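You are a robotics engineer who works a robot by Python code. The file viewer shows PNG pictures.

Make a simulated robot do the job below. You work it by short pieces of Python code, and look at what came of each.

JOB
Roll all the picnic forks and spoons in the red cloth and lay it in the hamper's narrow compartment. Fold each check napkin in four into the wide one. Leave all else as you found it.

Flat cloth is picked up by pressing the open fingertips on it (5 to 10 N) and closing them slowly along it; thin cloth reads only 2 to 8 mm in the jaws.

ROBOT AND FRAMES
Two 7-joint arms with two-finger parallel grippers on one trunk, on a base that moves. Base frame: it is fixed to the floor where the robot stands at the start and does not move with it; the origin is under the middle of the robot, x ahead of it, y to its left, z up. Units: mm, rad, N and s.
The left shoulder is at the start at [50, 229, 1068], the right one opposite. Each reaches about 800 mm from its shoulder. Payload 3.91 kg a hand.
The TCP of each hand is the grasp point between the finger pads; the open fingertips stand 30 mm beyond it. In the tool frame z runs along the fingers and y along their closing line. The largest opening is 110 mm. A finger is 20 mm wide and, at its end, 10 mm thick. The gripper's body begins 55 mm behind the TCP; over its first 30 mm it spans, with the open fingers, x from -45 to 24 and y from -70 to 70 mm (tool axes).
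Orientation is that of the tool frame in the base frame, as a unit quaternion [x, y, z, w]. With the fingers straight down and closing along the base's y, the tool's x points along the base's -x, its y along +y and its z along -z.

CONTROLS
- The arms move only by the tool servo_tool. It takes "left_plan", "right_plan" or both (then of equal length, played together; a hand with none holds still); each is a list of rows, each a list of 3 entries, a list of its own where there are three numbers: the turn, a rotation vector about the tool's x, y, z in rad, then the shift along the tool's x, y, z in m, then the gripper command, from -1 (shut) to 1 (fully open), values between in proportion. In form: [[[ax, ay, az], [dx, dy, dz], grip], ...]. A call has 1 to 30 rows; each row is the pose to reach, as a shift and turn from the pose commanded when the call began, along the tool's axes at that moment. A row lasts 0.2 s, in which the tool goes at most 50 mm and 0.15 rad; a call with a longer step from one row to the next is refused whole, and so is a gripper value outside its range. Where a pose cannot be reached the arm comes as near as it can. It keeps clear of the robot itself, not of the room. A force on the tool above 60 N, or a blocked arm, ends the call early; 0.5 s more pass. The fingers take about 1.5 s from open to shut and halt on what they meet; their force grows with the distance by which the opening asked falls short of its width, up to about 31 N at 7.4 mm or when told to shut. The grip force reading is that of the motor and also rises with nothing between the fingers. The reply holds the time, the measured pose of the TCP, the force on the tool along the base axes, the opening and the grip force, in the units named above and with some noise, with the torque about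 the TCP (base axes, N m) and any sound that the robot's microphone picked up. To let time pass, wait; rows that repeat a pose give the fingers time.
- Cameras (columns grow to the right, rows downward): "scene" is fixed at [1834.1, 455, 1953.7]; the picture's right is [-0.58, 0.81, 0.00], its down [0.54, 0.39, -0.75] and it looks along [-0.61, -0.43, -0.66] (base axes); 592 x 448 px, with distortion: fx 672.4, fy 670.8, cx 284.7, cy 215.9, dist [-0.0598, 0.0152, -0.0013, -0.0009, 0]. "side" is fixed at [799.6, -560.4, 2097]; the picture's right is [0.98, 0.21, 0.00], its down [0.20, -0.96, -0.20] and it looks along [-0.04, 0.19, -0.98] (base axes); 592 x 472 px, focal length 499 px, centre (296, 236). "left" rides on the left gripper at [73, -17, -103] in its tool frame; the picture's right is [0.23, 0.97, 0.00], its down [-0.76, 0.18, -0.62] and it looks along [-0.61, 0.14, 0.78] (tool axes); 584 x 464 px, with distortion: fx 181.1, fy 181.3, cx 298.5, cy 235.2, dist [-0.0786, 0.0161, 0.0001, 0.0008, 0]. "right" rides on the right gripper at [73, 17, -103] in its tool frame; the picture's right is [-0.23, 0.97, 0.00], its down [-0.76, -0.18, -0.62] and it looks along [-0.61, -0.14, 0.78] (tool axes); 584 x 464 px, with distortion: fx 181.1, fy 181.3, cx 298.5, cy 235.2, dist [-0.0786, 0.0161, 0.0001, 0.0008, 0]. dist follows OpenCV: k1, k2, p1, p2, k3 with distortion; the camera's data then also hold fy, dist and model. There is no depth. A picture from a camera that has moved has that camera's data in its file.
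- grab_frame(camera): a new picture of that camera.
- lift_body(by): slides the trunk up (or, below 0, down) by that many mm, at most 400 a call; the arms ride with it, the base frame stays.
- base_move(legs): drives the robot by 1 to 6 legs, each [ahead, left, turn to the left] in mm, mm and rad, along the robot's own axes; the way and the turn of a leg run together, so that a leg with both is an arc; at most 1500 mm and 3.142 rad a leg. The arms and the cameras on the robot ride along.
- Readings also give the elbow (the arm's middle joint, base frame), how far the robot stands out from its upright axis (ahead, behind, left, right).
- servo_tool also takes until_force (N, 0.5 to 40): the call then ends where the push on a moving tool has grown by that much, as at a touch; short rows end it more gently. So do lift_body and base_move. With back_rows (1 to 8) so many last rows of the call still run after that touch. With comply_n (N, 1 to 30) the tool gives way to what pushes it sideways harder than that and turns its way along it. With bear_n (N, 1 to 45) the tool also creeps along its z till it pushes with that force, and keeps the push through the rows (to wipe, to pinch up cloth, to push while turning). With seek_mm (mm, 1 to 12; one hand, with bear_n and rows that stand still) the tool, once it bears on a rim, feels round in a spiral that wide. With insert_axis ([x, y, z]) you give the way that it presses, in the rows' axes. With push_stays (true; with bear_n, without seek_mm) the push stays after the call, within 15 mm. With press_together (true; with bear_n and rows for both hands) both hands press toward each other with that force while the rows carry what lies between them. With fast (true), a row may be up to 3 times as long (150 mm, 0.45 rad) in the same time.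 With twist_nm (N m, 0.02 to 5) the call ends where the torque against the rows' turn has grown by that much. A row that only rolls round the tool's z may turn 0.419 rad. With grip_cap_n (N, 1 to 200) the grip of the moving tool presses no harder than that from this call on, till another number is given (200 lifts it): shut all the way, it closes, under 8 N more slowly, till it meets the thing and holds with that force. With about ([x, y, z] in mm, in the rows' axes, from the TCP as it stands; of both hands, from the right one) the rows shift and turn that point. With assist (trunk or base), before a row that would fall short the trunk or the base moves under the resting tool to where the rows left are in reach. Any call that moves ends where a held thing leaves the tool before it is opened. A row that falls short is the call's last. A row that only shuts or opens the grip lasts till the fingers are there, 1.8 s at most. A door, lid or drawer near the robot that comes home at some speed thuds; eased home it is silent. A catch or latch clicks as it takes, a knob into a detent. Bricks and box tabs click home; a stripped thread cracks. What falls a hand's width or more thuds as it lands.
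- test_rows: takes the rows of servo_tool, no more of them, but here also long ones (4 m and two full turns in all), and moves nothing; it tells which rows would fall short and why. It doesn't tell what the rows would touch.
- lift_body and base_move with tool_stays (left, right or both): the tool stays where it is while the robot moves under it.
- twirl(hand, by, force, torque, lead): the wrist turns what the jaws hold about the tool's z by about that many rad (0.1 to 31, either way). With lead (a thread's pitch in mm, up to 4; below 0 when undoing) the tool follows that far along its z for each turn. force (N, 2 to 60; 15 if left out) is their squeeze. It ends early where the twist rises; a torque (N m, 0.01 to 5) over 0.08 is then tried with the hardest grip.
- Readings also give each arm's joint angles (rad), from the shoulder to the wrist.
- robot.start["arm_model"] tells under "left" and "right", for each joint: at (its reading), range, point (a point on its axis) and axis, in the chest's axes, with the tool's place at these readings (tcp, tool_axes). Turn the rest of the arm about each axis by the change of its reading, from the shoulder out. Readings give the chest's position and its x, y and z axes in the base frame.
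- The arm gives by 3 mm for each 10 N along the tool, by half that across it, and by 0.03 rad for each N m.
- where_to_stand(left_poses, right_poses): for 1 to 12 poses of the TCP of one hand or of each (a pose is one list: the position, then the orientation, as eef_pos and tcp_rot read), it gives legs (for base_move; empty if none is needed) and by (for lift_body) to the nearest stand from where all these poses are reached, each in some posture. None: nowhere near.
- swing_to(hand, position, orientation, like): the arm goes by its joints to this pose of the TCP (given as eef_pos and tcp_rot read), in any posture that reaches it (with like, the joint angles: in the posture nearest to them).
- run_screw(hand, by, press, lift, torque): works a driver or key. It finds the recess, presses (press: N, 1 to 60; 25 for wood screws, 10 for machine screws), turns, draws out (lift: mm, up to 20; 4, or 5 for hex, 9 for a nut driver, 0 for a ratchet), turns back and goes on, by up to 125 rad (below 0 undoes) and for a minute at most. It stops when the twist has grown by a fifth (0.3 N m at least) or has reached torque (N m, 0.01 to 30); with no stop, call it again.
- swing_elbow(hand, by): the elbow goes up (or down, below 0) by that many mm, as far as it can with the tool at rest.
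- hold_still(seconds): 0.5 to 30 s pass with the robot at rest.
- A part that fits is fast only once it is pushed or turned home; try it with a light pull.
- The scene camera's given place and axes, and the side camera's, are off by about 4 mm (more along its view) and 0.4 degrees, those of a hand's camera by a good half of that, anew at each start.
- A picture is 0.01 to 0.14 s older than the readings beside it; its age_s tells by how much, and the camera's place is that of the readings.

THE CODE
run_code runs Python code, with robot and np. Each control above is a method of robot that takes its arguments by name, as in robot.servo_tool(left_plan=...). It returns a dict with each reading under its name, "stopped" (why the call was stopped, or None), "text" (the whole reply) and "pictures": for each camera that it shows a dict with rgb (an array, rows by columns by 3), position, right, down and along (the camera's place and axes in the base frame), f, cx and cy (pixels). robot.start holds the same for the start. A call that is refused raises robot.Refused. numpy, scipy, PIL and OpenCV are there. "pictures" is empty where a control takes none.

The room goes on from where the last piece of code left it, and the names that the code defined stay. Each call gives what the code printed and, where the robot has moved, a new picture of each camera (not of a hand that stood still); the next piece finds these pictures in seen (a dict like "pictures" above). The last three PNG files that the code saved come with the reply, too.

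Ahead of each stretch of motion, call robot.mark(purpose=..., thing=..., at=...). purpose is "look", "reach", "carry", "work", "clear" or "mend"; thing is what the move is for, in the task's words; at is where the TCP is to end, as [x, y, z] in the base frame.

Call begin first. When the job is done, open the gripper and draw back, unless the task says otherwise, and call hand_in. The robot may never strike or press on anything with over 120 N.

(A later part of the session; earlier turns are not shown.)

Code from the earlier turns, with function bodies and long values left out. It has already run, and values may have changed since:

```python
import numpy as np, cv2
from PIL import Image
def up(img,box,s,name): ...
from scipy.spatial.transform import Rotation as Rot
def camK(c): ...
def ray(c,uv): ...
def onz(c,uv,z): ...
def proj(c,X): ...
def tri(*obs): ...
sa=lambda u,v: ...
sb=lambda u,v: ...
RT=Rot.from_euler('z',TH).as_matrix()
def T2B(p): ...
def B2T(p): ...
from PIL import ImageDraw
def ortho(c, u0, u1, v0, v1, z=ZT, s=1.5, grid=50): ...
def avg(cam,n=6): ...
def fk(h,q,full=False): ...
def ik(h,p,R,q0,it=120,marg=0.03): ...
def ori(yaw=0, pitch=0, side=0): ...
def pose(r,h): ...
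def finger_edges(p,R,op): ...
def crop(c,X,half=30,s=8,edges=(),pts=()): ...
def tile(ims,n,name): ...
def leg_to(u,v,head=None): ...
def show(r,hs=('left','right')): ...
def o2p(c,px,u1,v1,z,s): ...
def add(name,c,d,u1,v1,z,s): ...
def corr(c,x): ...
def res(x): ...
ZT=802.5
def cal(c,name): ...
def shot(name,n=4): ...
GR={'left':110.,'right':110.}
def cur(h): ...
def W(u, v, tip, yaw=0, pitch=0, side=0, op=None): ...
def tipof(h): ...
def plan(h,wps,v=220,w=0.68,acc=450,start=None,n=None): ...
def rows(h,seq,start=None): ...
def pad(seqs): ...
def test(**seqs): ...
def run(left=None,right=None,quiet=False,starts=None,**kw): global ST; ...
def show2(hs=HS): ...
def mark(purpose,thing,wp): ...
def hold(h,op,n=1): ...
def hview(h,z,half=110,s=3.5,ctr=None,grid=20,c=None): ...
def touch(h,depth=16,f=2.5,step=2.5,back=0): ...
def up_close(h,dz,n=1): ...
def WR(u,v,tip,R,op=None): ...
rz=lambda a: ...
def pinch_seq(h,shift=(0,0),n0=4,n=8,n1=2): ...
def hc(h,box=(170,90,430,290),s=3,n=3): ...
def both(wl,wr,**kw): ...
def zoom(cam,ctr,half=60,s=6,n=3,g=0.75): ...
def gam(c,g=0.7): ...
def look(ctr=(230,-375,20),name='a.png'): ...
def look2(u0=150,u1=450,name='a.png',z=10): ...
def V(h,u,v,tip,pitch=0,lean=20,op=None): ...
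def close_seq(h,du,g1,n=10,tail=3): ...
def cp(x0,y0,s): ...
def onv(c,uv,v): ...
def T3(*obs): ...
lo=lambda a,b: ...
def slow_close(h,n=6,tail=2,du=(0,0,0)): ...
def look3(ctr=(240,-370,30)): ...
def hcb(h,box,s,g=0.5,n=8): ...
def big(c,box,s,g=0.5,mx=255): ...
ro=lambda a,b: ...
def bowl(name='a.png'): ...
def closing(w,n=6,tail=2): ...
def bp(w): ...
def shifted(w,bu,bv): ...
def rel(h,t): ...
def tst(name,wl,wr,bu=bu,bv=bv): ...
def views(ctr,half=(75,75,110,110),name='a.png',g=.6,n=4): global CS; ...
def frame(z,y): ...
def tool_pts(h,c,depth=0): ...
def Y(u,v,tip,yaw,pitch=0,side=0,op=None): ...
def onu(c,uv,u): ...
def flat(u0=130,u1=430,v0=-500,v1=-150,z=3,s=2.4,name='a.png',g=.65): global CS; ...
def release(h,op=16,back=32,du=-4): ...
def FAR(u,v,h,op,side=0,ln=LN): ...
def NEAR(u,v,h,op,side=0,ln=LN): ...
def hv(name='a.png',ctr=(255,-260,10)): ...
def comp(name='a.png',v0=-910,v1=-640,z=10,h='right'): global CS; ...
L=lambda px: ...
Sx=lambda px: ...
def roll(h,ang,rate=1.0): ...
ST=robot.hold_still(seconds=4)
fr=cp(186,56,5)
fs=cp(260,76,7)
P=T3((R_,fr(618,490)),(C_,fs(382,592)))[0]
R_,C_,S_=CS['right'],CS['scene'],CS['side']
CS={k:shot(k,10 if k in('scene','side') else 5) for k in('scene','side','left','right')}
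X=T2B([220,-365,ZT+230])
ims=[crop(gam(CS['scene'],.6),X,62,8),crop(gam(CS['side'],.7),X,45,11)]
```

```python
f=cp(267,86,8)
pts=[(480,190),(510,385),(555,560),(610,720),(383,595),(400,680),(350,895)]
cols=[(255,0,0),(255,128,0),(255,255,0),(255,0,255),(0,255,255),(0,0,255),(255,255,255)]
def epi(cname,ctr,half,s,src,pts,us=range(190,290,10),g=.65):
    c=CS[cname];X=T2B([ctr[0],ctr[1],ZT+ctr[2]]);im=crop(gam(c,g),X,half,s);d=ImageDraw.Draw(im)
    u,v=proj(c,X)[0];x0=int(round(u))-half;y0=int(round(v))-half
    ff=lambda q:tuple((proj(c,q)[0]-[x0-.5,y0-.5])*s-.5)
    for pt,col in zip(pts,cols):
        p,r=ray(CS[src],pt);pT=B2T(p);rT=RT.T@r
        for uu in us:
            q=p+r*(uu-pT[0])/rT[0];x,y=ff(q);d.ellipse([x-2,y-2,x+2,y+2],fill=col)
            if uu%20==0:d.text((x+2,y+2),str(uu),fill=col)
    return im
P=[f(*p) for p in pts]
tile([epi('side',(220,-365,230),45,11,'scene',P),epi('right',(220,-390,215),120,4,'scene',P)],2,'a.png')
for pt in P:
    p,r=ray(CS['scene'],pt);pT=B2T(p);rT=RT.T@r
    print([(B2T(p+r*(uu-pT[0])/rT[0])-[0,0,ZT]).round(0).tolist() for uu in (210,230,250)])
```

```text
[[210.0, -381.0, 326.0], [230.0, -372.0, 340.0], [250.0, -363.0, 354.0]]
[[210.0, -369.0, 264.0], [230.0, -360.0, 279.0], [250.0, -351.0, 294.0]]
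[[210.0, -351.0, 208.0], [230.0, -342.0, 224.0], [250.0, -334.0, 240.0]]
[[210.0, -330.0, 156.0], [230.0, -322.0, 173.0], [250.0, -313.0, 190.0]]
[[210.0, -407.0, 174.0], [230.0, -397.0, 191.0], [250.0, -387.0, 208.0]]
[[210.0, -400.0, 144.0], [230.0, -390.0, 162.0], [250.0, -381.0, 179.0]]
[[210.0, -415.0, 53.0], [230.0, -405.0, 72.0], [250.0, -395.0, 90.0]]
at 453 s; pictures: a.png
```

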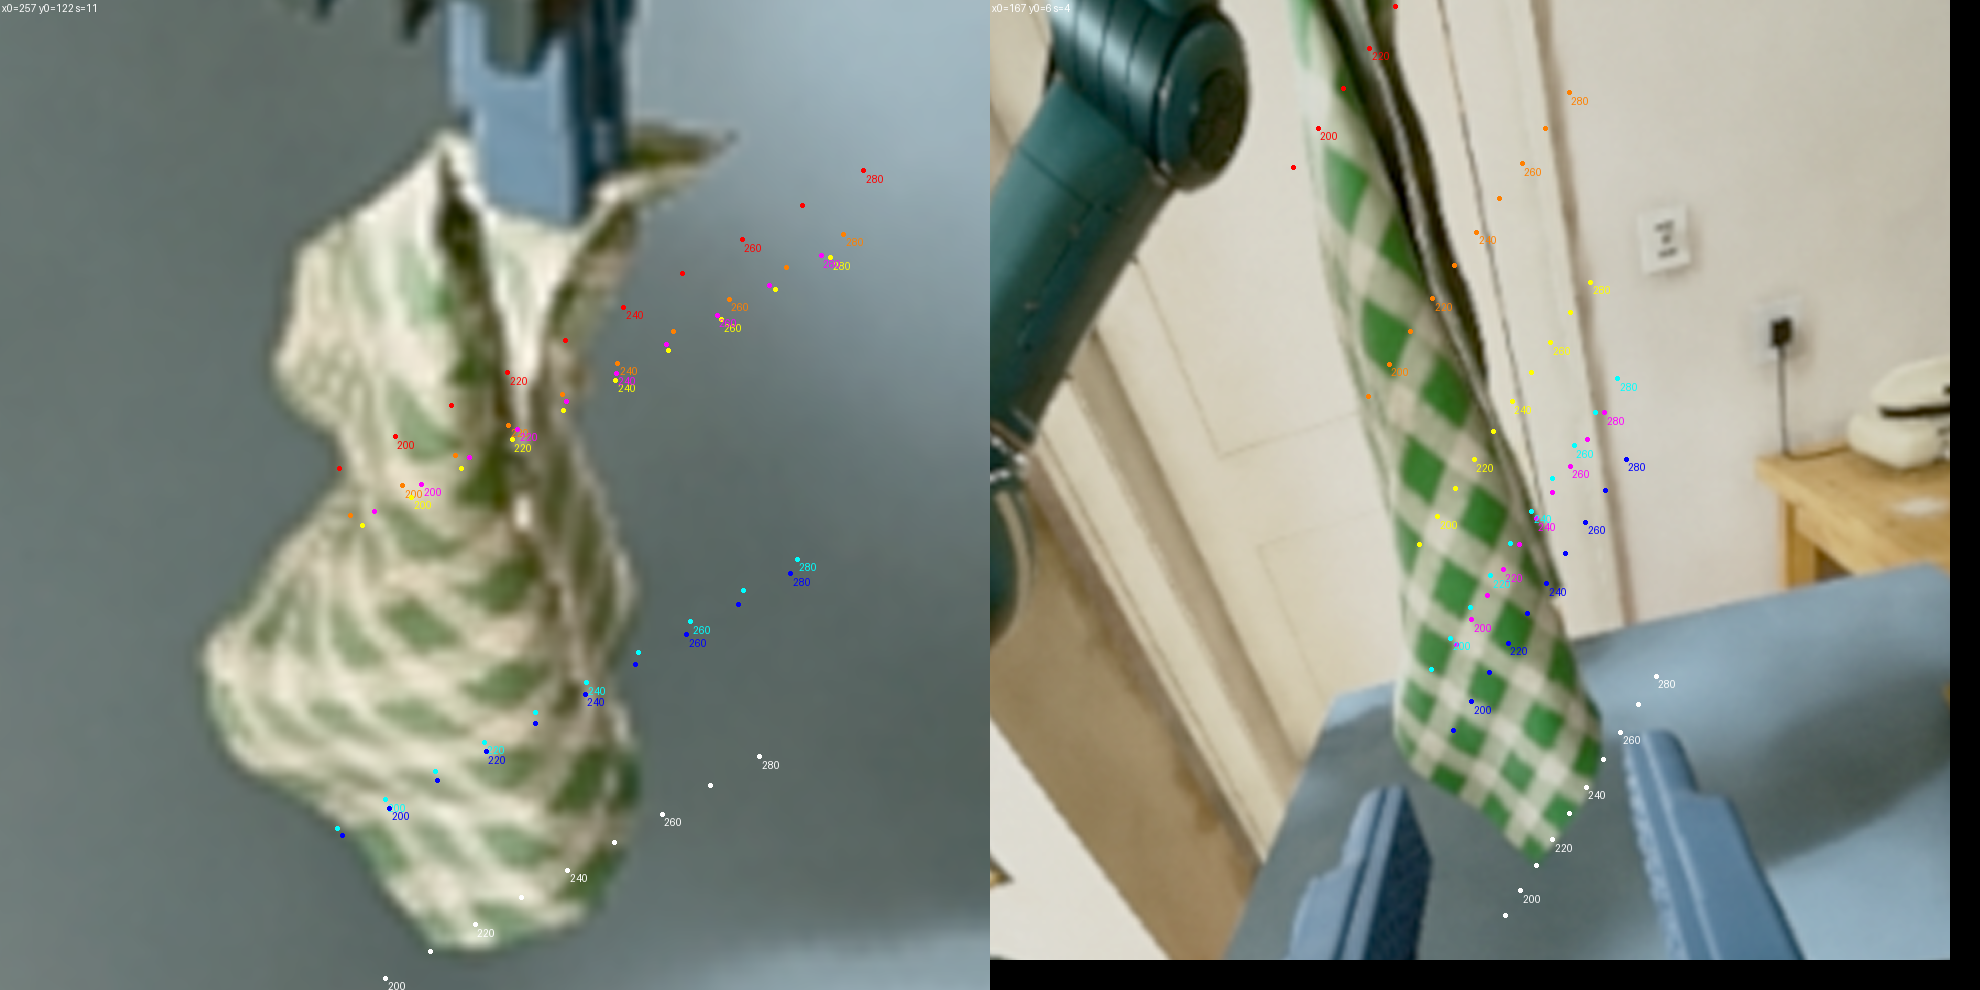

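```python
X=T2B([212,-405,ZT+110])
tile([crop(gam(CS['right'],.7),X,48,10),crop(gam(CS['side'],.9),T2B([212,-400,ZT+130]),26,18)],2,'a.png')
print(cur('left'));print(ST['left'] if 'left' in ST else list(ST.keys()))
```

```text
(array([ 224.86, -347.89, 1223.8 ]), array([[-0.95,  0.31,  0.08],
       [ 0.26,  0.9 , -0.34],
       [-0.18, -0.3 , -0.94]]))
['stopped', 'text', 'time', 'left_eef_pos', 'left_tcp_rot', 'left_force', 'left_mean force', 'left_torque', 'left_opening', 'left_grip_force', 'left_joint angles', 'left_elbow', 'right_eef_pos', 'right_tcp_rot', 'right_force', 'right_mean force', 'right_torque', 'right_opening', 'right_grip_force', 'right_joint angles', 'right_elbow', 'trunk travel left (down, up)', 'robot x, y, heading', 'stands out', 'chest position', 'chest axes', 'pictures']
at 453 s; pictures: a.png
```

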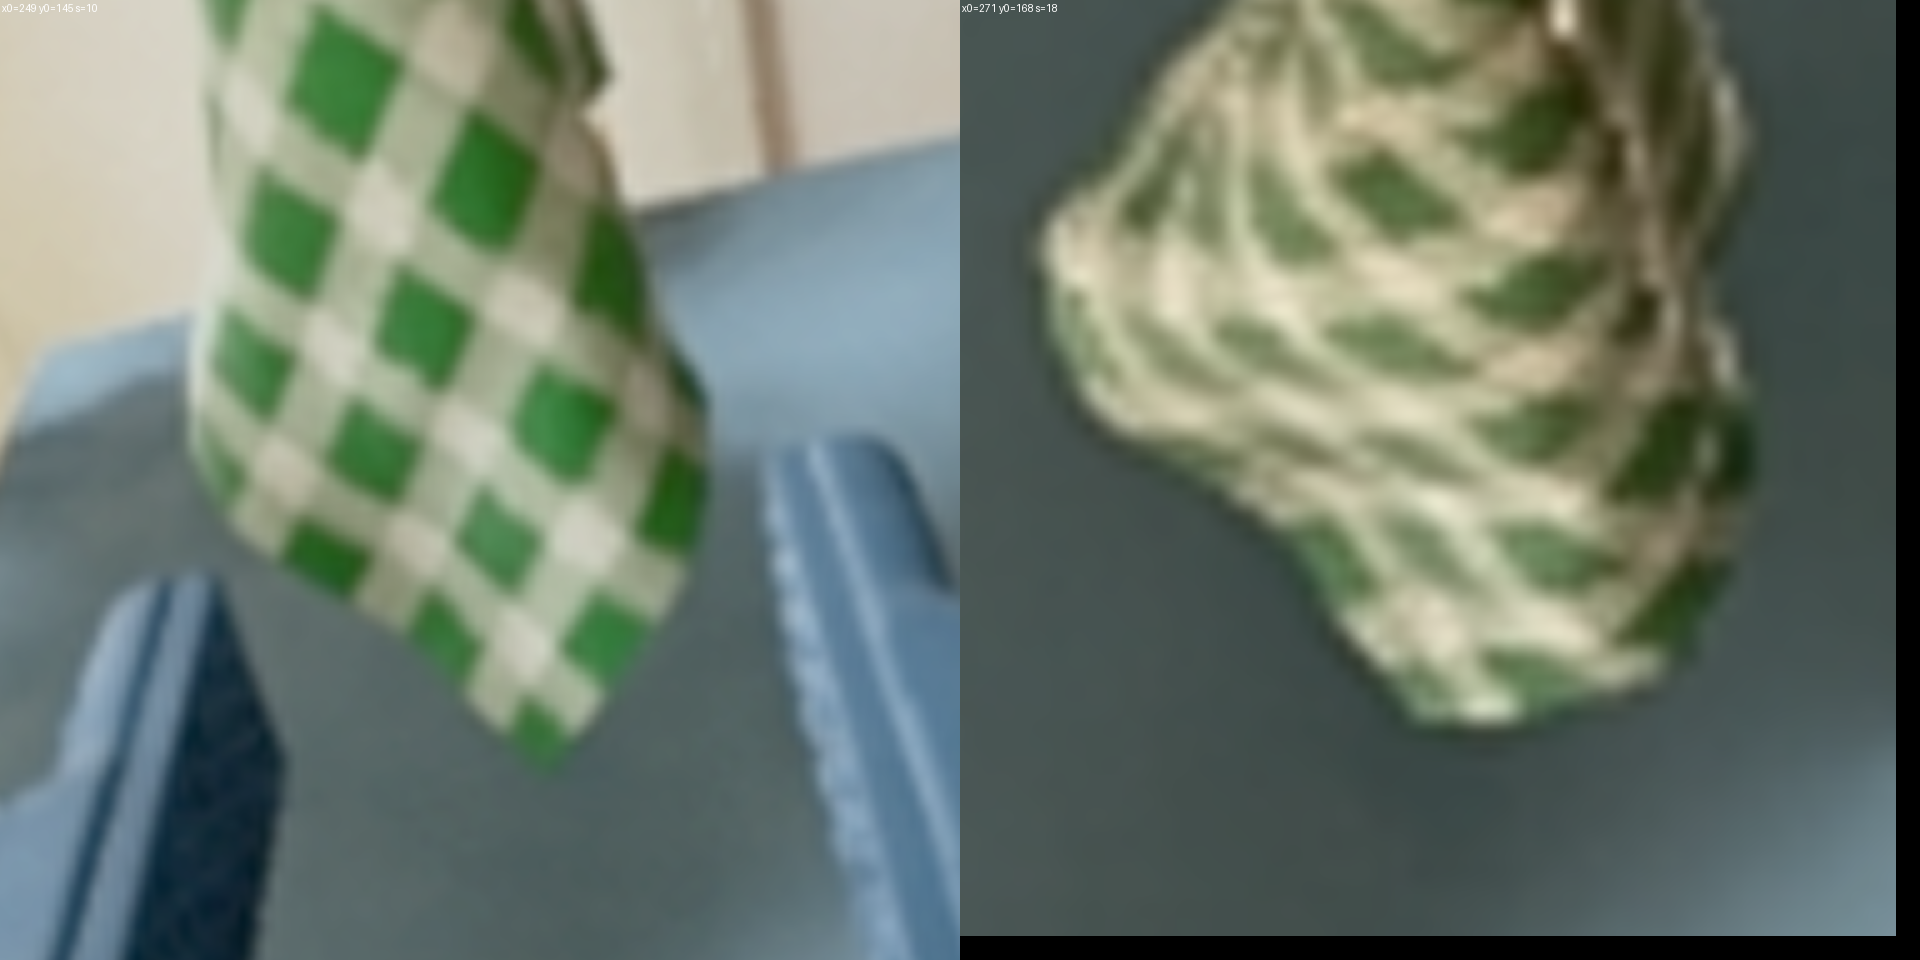

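```python
fr=cp(249,145,10);fs=cp(271,168,18)
prs={'c':((540,735),(1440,700)),'l1':((445,635),(1335,560)),'r1':((610,640),(1535,680)),'d1':((497,540),(1425,545)),'r2':((672,500),(1680,605)),'21':((562,420),(1550,555)),'l2':((325,560),(1210,460)),'d2':((425,325),(1410,455))}
Q={}
for k,(a,b) in prs.items():
    Q[k],e=T3((CS['right'],fr(*a)),(CS['side'],fs(b[0]-960,b[1])));print(k,Q[k],np.round(e,1))
A=np.array([Q[k] for k in('c','l1','r1','d1')]);print('normal',np.linalg.svd(A-A.mean(0))[2][2])
```

```text
c [ 212.  -412.3   60.5] [1.7 1.7]
l1 [ 196.5 -398.    77.5] [0.8 0.8]
r1 [ 227.1 -412.5   78.3] [0.2 0.2]
d1 [ 210.2 -399.6   96. ] [0. 0.]
r2 [ 244.4 -405.9  100.3] [1.5 1.5]
21 [ 227.4 -406.   119.7] [0.3 0.3]
l2 [ 177.8 -390.4   94.6] [1.6 1.6]
d2 [ 207.8 -399.5  139. ] [0.2 0.2]
normal [-0.42 -0.86  0.29]
at 453 s; pictures: none, as the robot has not moved
```

```python
pL,RL=cur('left')
def rz(a): return Rot.from_euler('z',a,degrees=True).as_matrix()
wl=[WR(190,-370,480,rz(50)@RL,0),WR(150,-385,585,rz(108)@RL,0)]
wr=[V('right',200,-490,218,0,115,44)]
sq=both(wl,wr,v=170,w=.62,acc=300);test(**sq)
print(B2T(np.array(ST['right_elbow']))-[0,0,ZT],B2T(np.array(ST['left_elbow']))-[0,0,ZT],ST['right_joint angles'],ST['left_joint angles'],ST['trunk travel left (down, up)'])
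print([ (j['range']) for j in robot.start['arm_model']['right']['joints']] if 'joints' in robot.start['arm_model']['right'] else robot.start['arm_model']['right'].keys())
```

```text
18 rows: left hand would fall short: row 15, 16, 17, 18 (row 15: joint 1, 3, 6 at its end (1 is at the shoulder); short by 7.0 mm and 0.052 rad; the last pose is in reach with the trunk moved by 100.0 mm; with assist the robot looks for a place from which the rows are in reach)
[ -28.08 -935.47  222.6 ] [ 76.28 -81.77 419.4 ] [1.293, 1.176, -1.443, 1.775, -0.105, 0.972, -1.674] [2.149, 0.45, -1.292, 1.293, -1.033, 1.834, -2.335] [-280.0, 223.0]
dict_keys(['at', 'range', 'point', 'axis', 'slides', 'tcp', 'tool_axes'])
at 453 s; pictures: scene, side
```

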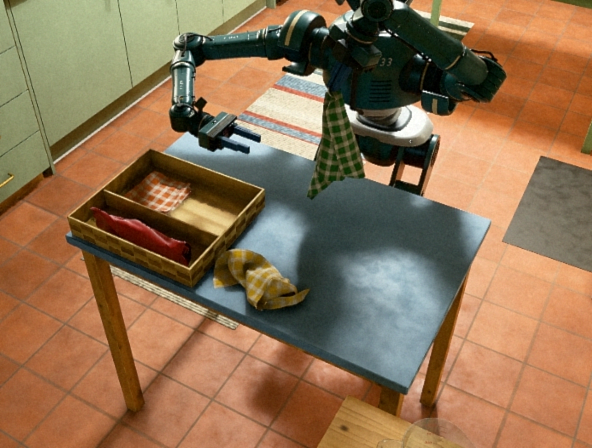

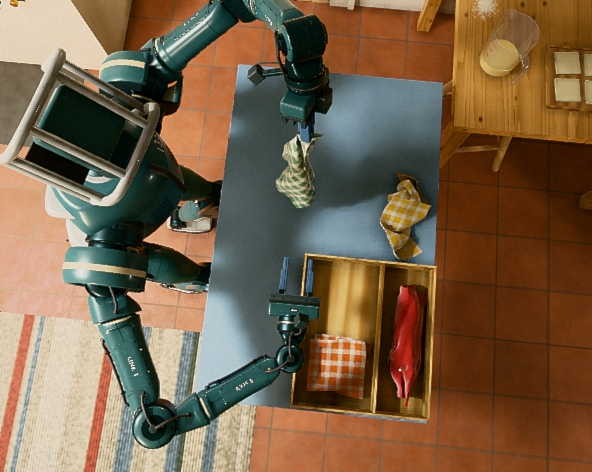

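```python
for tip,ex in [((170,-370,560),0),((200,-360,570),0),((150,-370,580),12),((160,-380,570),8)]:
    Rf=Rot.from_euler('y',-ex,degrees=True).as_matrix()@rz(108)@RL
    wl=[WR((227+tip[0])/2,(-358+tip[1])/2,(393+tip[2])/2,rz(54)@RL,0),WR(*tip,Rf,0)]
    print(tip,ex);test(left=plan('left',wl,v=170,w=.62,acc=300))
```

```text
(170, -370, 560) 0
18 rows: left hand would fall short: row 16, 17, 18 (row 16: joint 1, 3, 6 at its end (1 is at the shoulder); short by 5.0 mm and 0.035 rad; the last pose is in reach with the trunk moved by 100.0 mm; with assist the robot looks for a place from which the rows are in reach)
(200, -360, 570) 0
18 rows: left hand would fall short: row 15, 16, 17, 18 (row 15: joint 3, 6 at its end (1 is at the shoulder); short by 3.0 mm and 0.017 rad; the last pose is in reach with the trunk moved by 100.0 mm; with assist the robot looks for a place from which the rows are in reach)
(150, -370, 580) 12
18 rows: every row is in reach
(160, -380, 570) 8
18 rows: every row is in reach
at 453 s; pictures: scene, side
```

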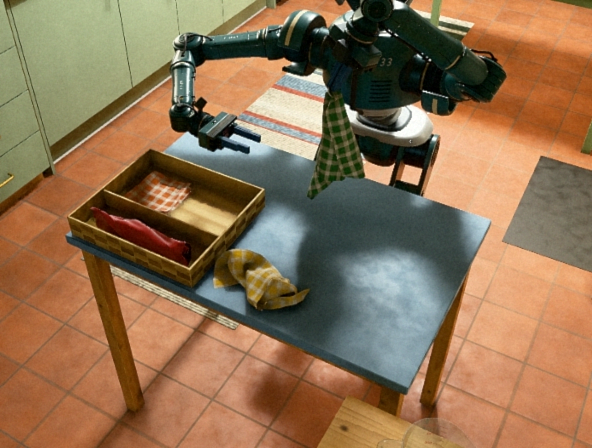

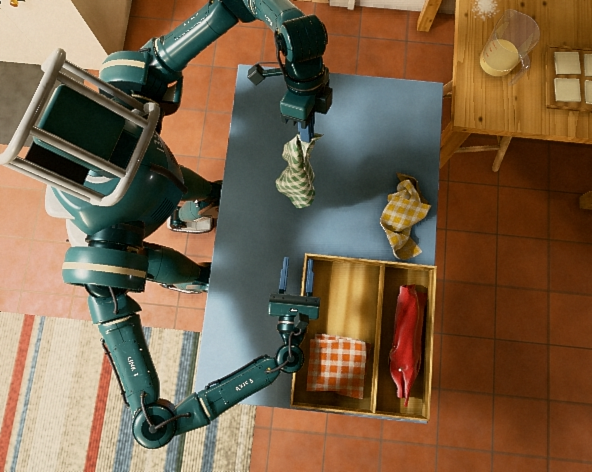

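```python
Rf=Rot.from_euler('y',-9,degrees=True).as_matrix()@rz(108)@RL
wl=[WR(190,-368,485,rz(54)@RL,0),WR(152,-378,578,Rf,0)]
wr=[V('right',205,-485,212,0,115,44)]
sq=both(wl,wr,v=150,w=.55,acc=250)
test(**sq)
mark('reach','green check napkin',wr[-1])
run(**sq)
ST=robot.hold_still(seconds=2)
views((200,-390,300),(90,75,160,160),'a.png',g=.6)
```

```text
20 rows: left hand would fall short: row 20 (row 20: joint 1, 6 at its end (1 is at the shoulder); short by 4.0 mm and 0.035 rad; the last pose is in reach with the trunk moved by 50.0 mm; with assist the robot looks for a place from which the rows are in reach)
t 457.8 stopped: None ['left hand out of reach, approached as far as the arm can: row 20 (row 20: joint 1, 6 at its end (1 is at the shoulder); short by 4.0 mm and 0.035 rad)', "left joints allow a turn about the tool's z of: [1.92, -4.014]", "right joints allow a turn about the tool's z of: [5.585, -1.92]"]
  left tip [ 152.7 -377.7  573.8] z [ 0.46  0.17 -0.87] y [-0.89  0.05 -0.46] F [0.5 0.1 0.2] op 1.8 gf 31.1 q [ 2.96 -0.14 -2.28  0.64 -0.58  2.01 -1.04]
  right tip [ 204.9 -485.2  211.8] z [0.   0.91 0.42] y [ 1. -0. -0.] F [-0.3 -4.1  0.4] op 43.9 gf 0.1 q [ 0.97  0.97 -1.27  1.88  0.33  0.86 -2.14]
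at 460 s; pictures: scene, right, left, side, a.png
```

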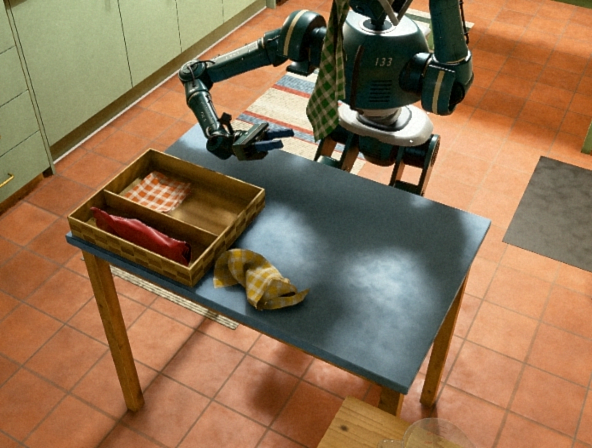

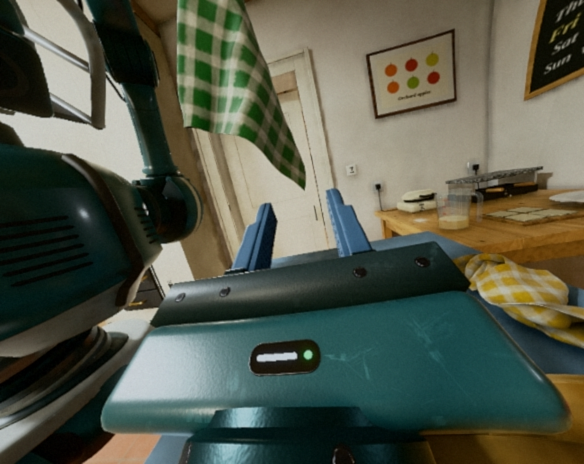

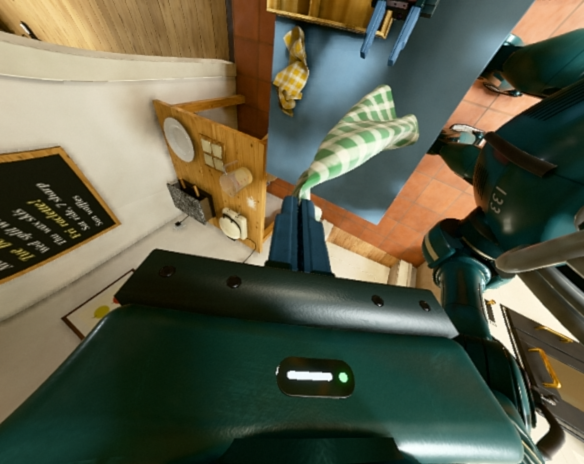

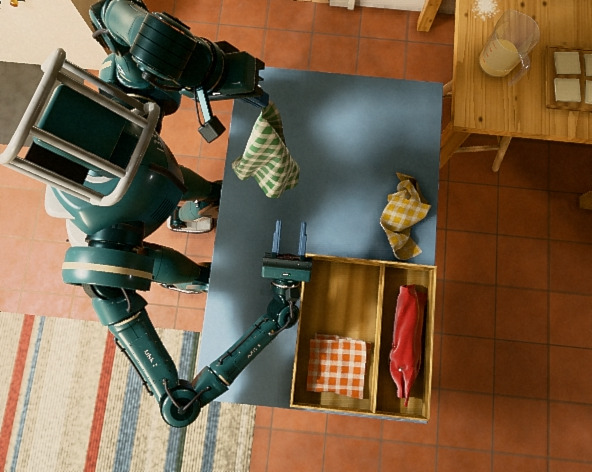

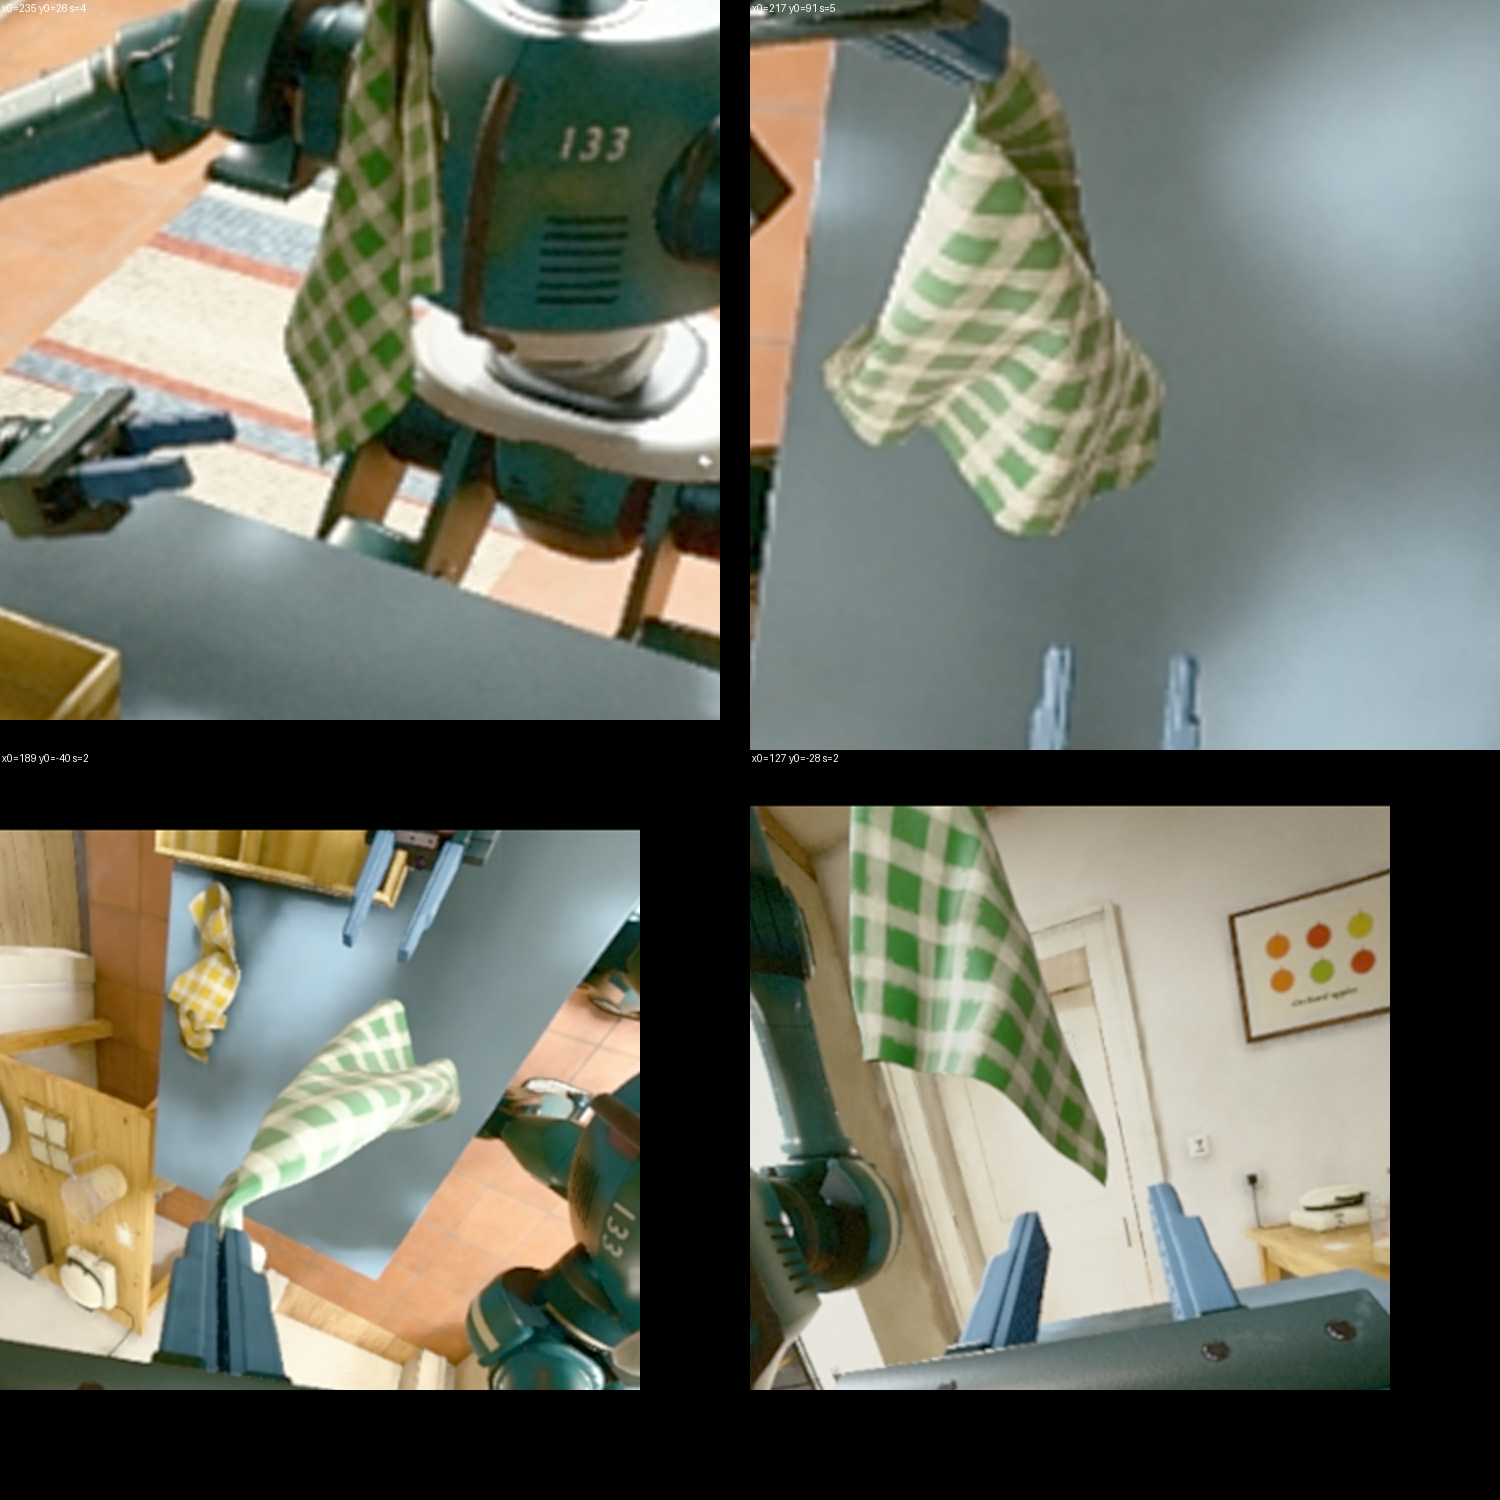

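```python
X0,e=T3((CS['scene'],cp(235,26,4)(325,464)),(CS['right'],cp(127,-28,2)(1106-750,1186-750)));print(X0,e)
views((X0[0],X0[1],X0[2]+25),(30,36,60,60),'a.png',g=.6)
print(ST['right_force'],ST['time'])
```

```text
[ 207.7 -406.3  225.6] [1.2, 1.2]
[0.3, -4.1, 0.3] 460.0
at 460 s; pictures: a.png
```

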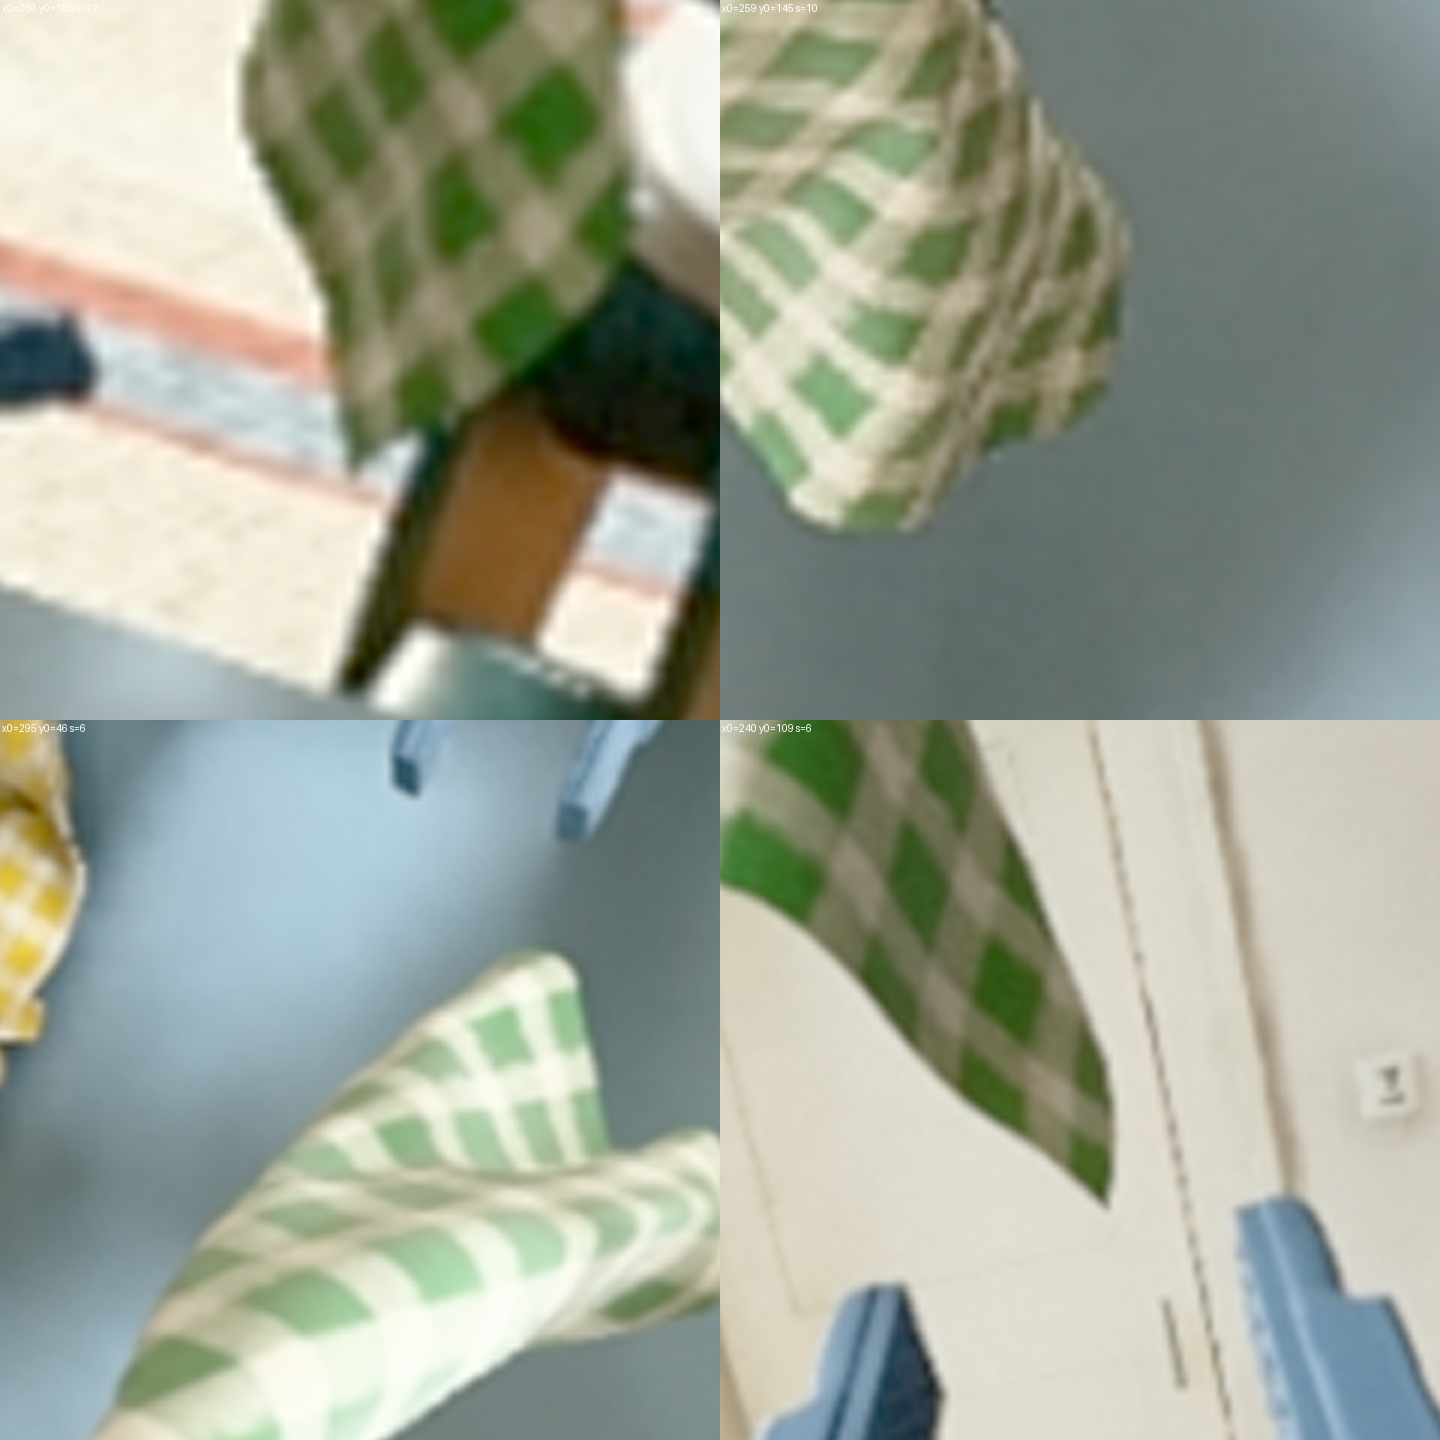

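```python
fa=cp(286,103,12);fb=cp(240,109,6)
prs={'c':((358,472),(1108,1208)),'l1':((335,315),(990,1090)),'r1':((428,395),(1085,1070)),'d1':((392,260),(1008,985)),'l2':((290,190),(890,995)),'12':((340,135),(915,880))}
for k,(a,b) in prs.items():
    Q[k],e=T3((CS['scene'],fa(*a)),(CS['right'],fb(b[0]-720,b[1]-720)));print(k,Q[k],np.round(e,1))
A=np.array([Q[k] for k in('c','l1','r1','d1')]);print('normal',np.linalg.svd(A-A.mean(0))[2][2])
```

```text
c [ 207.5 -407.6  225.1] [0.6 0.6]
l1 [ 191.5 -421.4  250.1] [1. 1.]
r1 [ 209.  -391.9  252.8] [1.9 1.9]
d1 [ 197.4 -406.6  271.2] [0.9 0.9]
l2 [ 180.  -438.   267.5] [1.1 1.1]
12 [ 186.7 -424.2  288.9] [1.5 1.5]
normal [ 0.83 -0.51  0.2 ]
at 460 s; pictures: none, as the robot has not moved
```

```python
d=np.array([-.21,.02,.98]);d/=np.linalg.norm(d)
t=np.array([np.cos(np.radians(63)),np.sin(np.radians(63)),0]);t-=d*(t@d);t/=np.linalg.norm(t)
a=np.radians(36);z=np.cos(a)*t+np.sin(a)*d;Rg=frame(z,np.cross(t,d));print(Rg.round(2))
tip=Q['c']+19*d+10*t;print(tip)
wr=[WR(*(tip-42*z-6*d),Rg,42),WR(*tip,Rg,40)]
sq=plan('right',wr,v=110,w=.55,acc=260);test(right=sq)
```

```text
[[-0.43  0.87  0.23]
 [-0.51 -0.45  0.74]
 [ 0.75  0.2   0.64]]
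[ 207.91 -398.27  244.43]
9 rows: every row is in reach
at 460 s; pictures: scene, side
```

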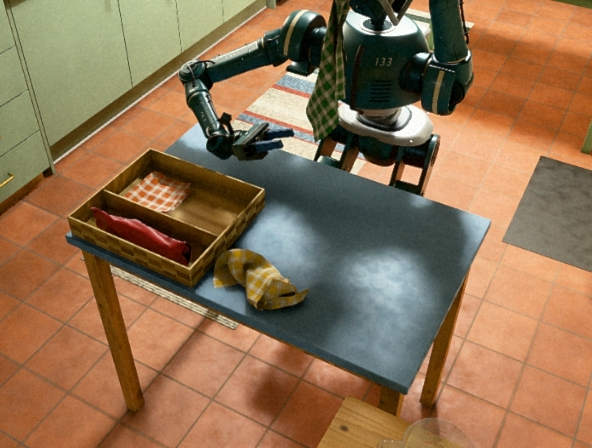

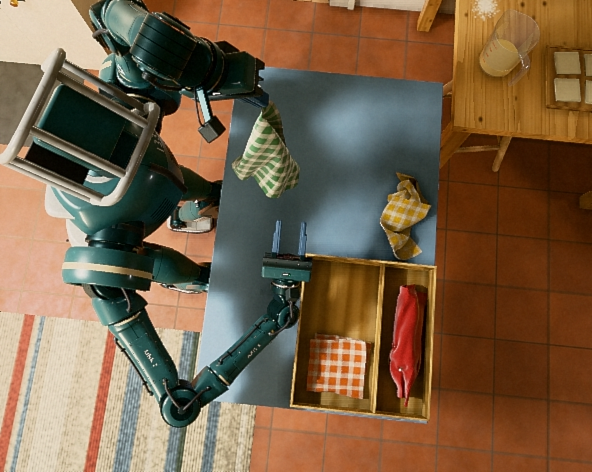

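```python
mark('reach','green check napkin',wr[-1])
run(right=sq)
views((205,-402,245),(30,36,60,60),'a.png',g=.6)
```

```text
t 462.0 stopped: stopped in row 8 (right hand): the arm was blocked; the commanded pose is now the measured one ["right joints allow a turn about the tool's z of: [6.283, -1.222]", 'the right forearm leant on something, up to 17 N', 'stops so far: 1', 'stopped in row 8 (right hand): the arm was blocked; the commanded pose is now the measured one']
  right tip [ 200.3 -426.5  215.1] z [0.23 0.74 0.64] y [ 0.87 -0.44  0.2 ] F [ 0.1 -4.5 -0.1] op 41.1 gf 0.0 q [ 0.49  0.63 -0.9   1.98  0.36  0.57 -2.85]
at 462 s; pictures: scene, right, side, a.png
```

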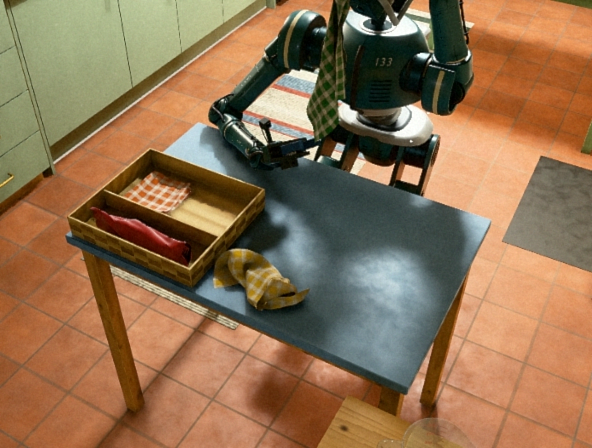

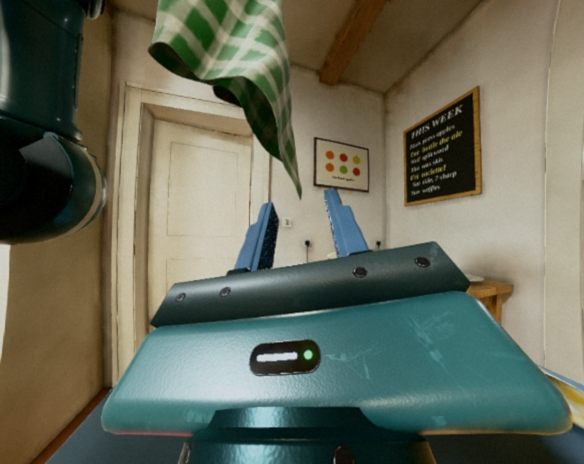

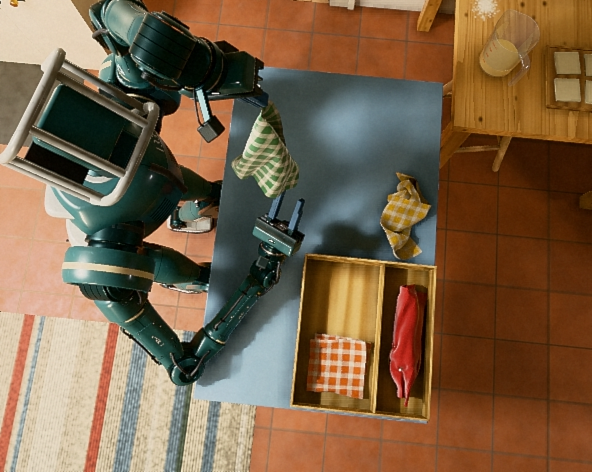

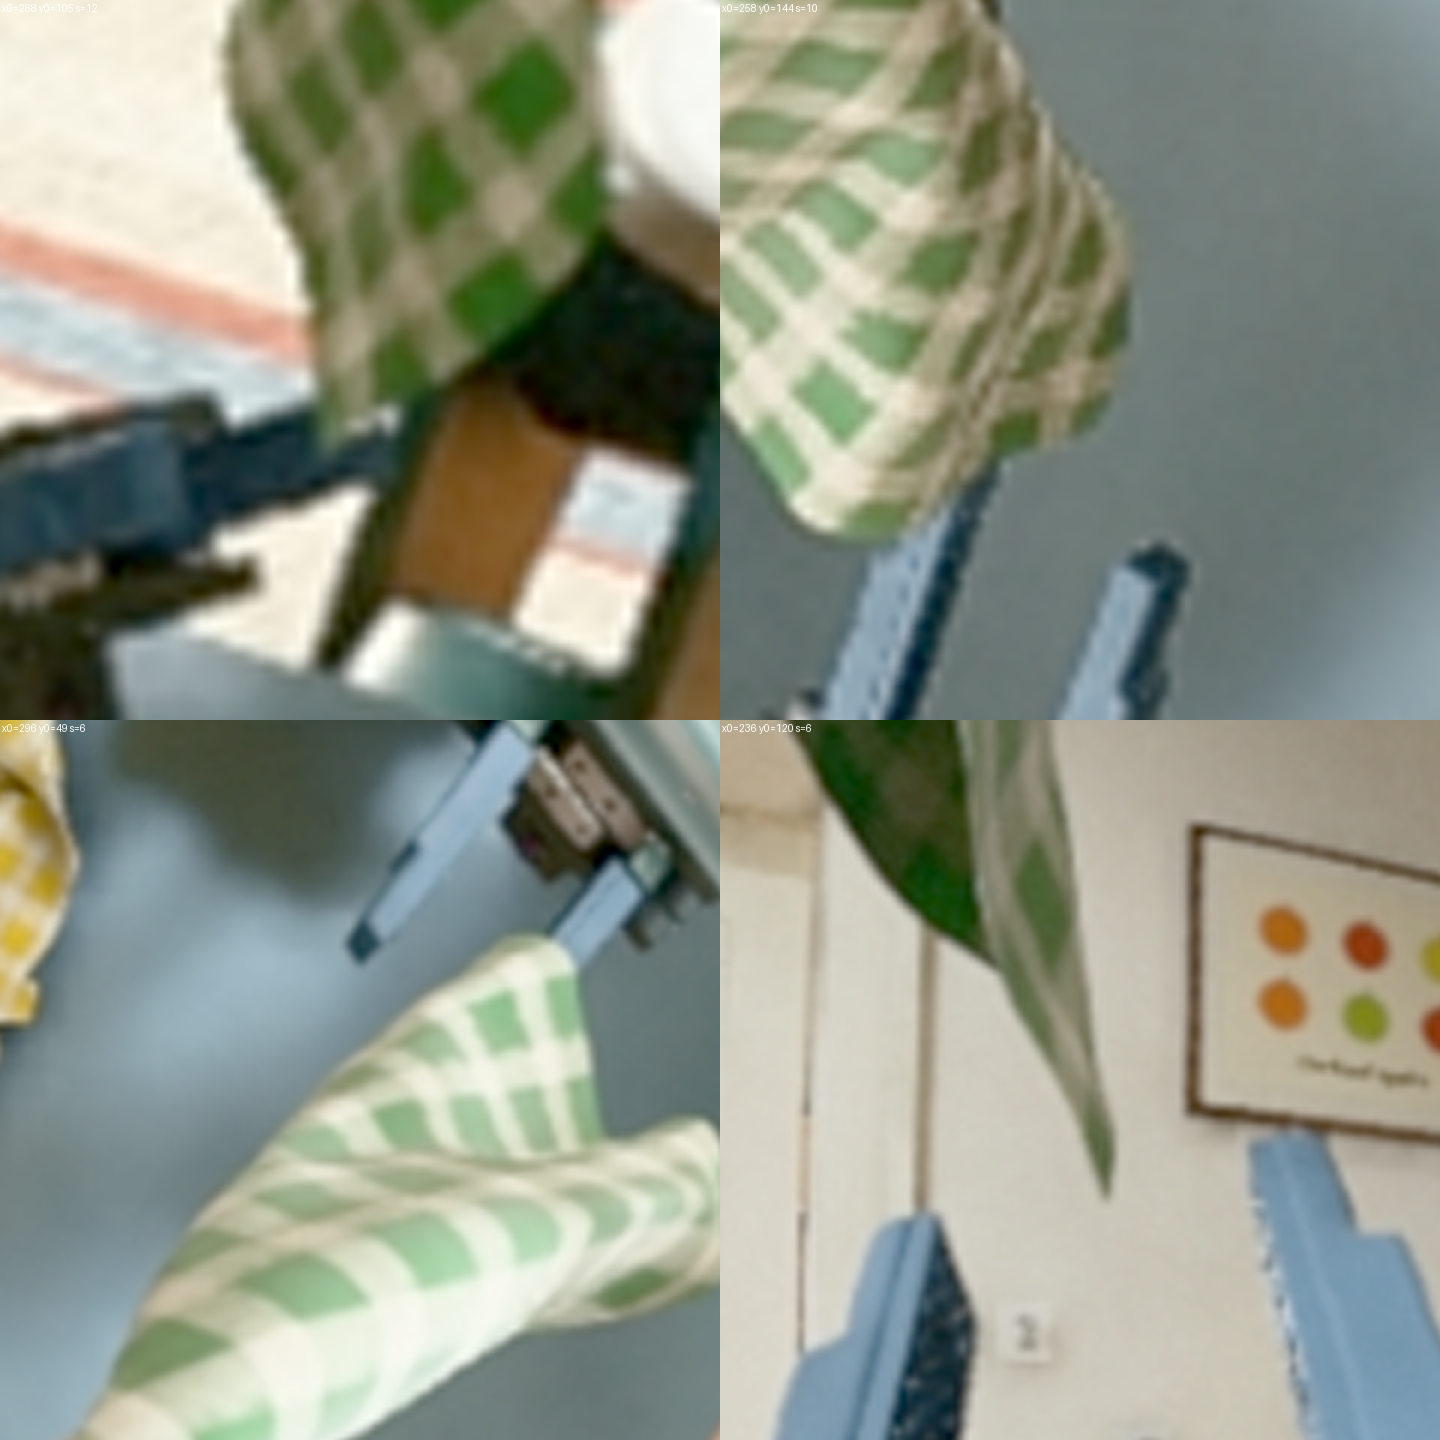

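```python
am=robot.start['arm_model']['right'];print({k:np.round(v,2).tolist() if k!='slides' else v for k,v in am.items()})
def fk(h,st=None):
    st=st or ST;am=robot.start['arm_model'][h];q=np.array(st[h+'_joint angles'])-np.array(am['at'])
    P=np.array(am['point'],float);A=np.array(am['axis'],float);Rm=np.eye(3);t=np.zeros(3);out=[]
    for i in range(7):
        p=Rm@P[i]+t;a=Rm@A[i];out.append(p)
        Ri=Rot.from_rotvec(a/np.linalg.norm(a)*q[i]).as_matrix();Rm=Ri@Rm;t=Ri@(t-p)+p
    out.append(Rm@np.array(am['tcp'])+t)
    C=np.array(st['chest axes'],float).reshape(3,3).T;c=np.array(st['chest position'])
    return np.array([B2T(C@o+c)-[0,0,ZT] for o in out])
print(fk('right').round(0));print(cur('right')[0]-[0,0,ZT],B2T(np.array(ST['right_elbow']))-[0,0,ZT])
```

```text
{'at': [1.89, 0.84, -1.62, 1.83, -1.32, 1.7, -2.14], 'range': [[-1.15, 2.97], [-0.4, 2.57], [-2.57, 2.57], [0.03, 2.51], [-2.86, 2.86], [-2.01, 2.01], [-3.0, 3.0]], 'point': [[50.0, -164.6, 0.0], [50.0, -229.0, 0.0], [109.0, -298.2, 19.5], [261.1, -446.3, 68.7], [328.4, -377.1, 86.2], [437.4, -206.7, 112.7], [437.6, -206.8, 57.7]], 'axis': [[0.0, -1.0, 0.0], [0.31, 0.0, -0.95], [0.63, -0.74, 0.21], [-0.28, 0.03, 0.96], [0.53, 0.84, 0.13], [-0.84, 0.54, -0.0], [0.0, -0.0, -1.0]], 'slides': [False, False, False, False, False, False, False], 'tcp': [437.9, -206.8, -77.3], 'tool_axes': [[-1.0, 0.0, -0.0], [0.0, 1.0, -0.0], [0.0, -0.0, -1.0]]}
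[[-162. -593.  258.]
 [-162. -657.  258.]
 [-127. -712.  192.]
 [ -28. -828.   36.]
 [  38. -755.   39.]
 [ 150. -589.   75.]
 [ 162. -548.  110.]
 [ 193. -449.  196.]]
[ 193.41 -448.65  196.  ] [ -28.27 -827.9    35.5 ]
at 462 s; pictures: none, as the robot has not moved
```

```python
mark('mend','green check napkin',(cur('right')[0],))
ST=robot.swing_elbow(hand='right',by=110);show2(['right']);print(fk('right').round(0))
```

```text
t 462.8 stopped: None ['right hand out of reach, approached as far as the arm can: row 1', 'the right forearm leant on something, up to 48 N', 'hardest press of base, trunk or arm so far: 42 N', 'stops so far: 1']
  right tip [ 199.1 -425.5  215.5] z [0.23 0.74 0.64] y [ 0.87 -0.44  0.2 ] F [-0.2 -4.5 -0.1] op 41.1 gf 0.0 q [ 0.58  0.68 -1.02  1.98  0.54  0.61 -3.  ]
[[-163. -592.  258.]
 [-163. -657.  258.]
 [-123. -715.  198.]
 [ -15. -839.   54.]
 [  47. -763.   52.]
 [ 149. -588.   75.]
 [ 162. -547.  110.]
 [ 193. -448.  196.]]
at 463 s; hardest press of base, trunk or arm so far: 42 N; pictures: scene, side
```

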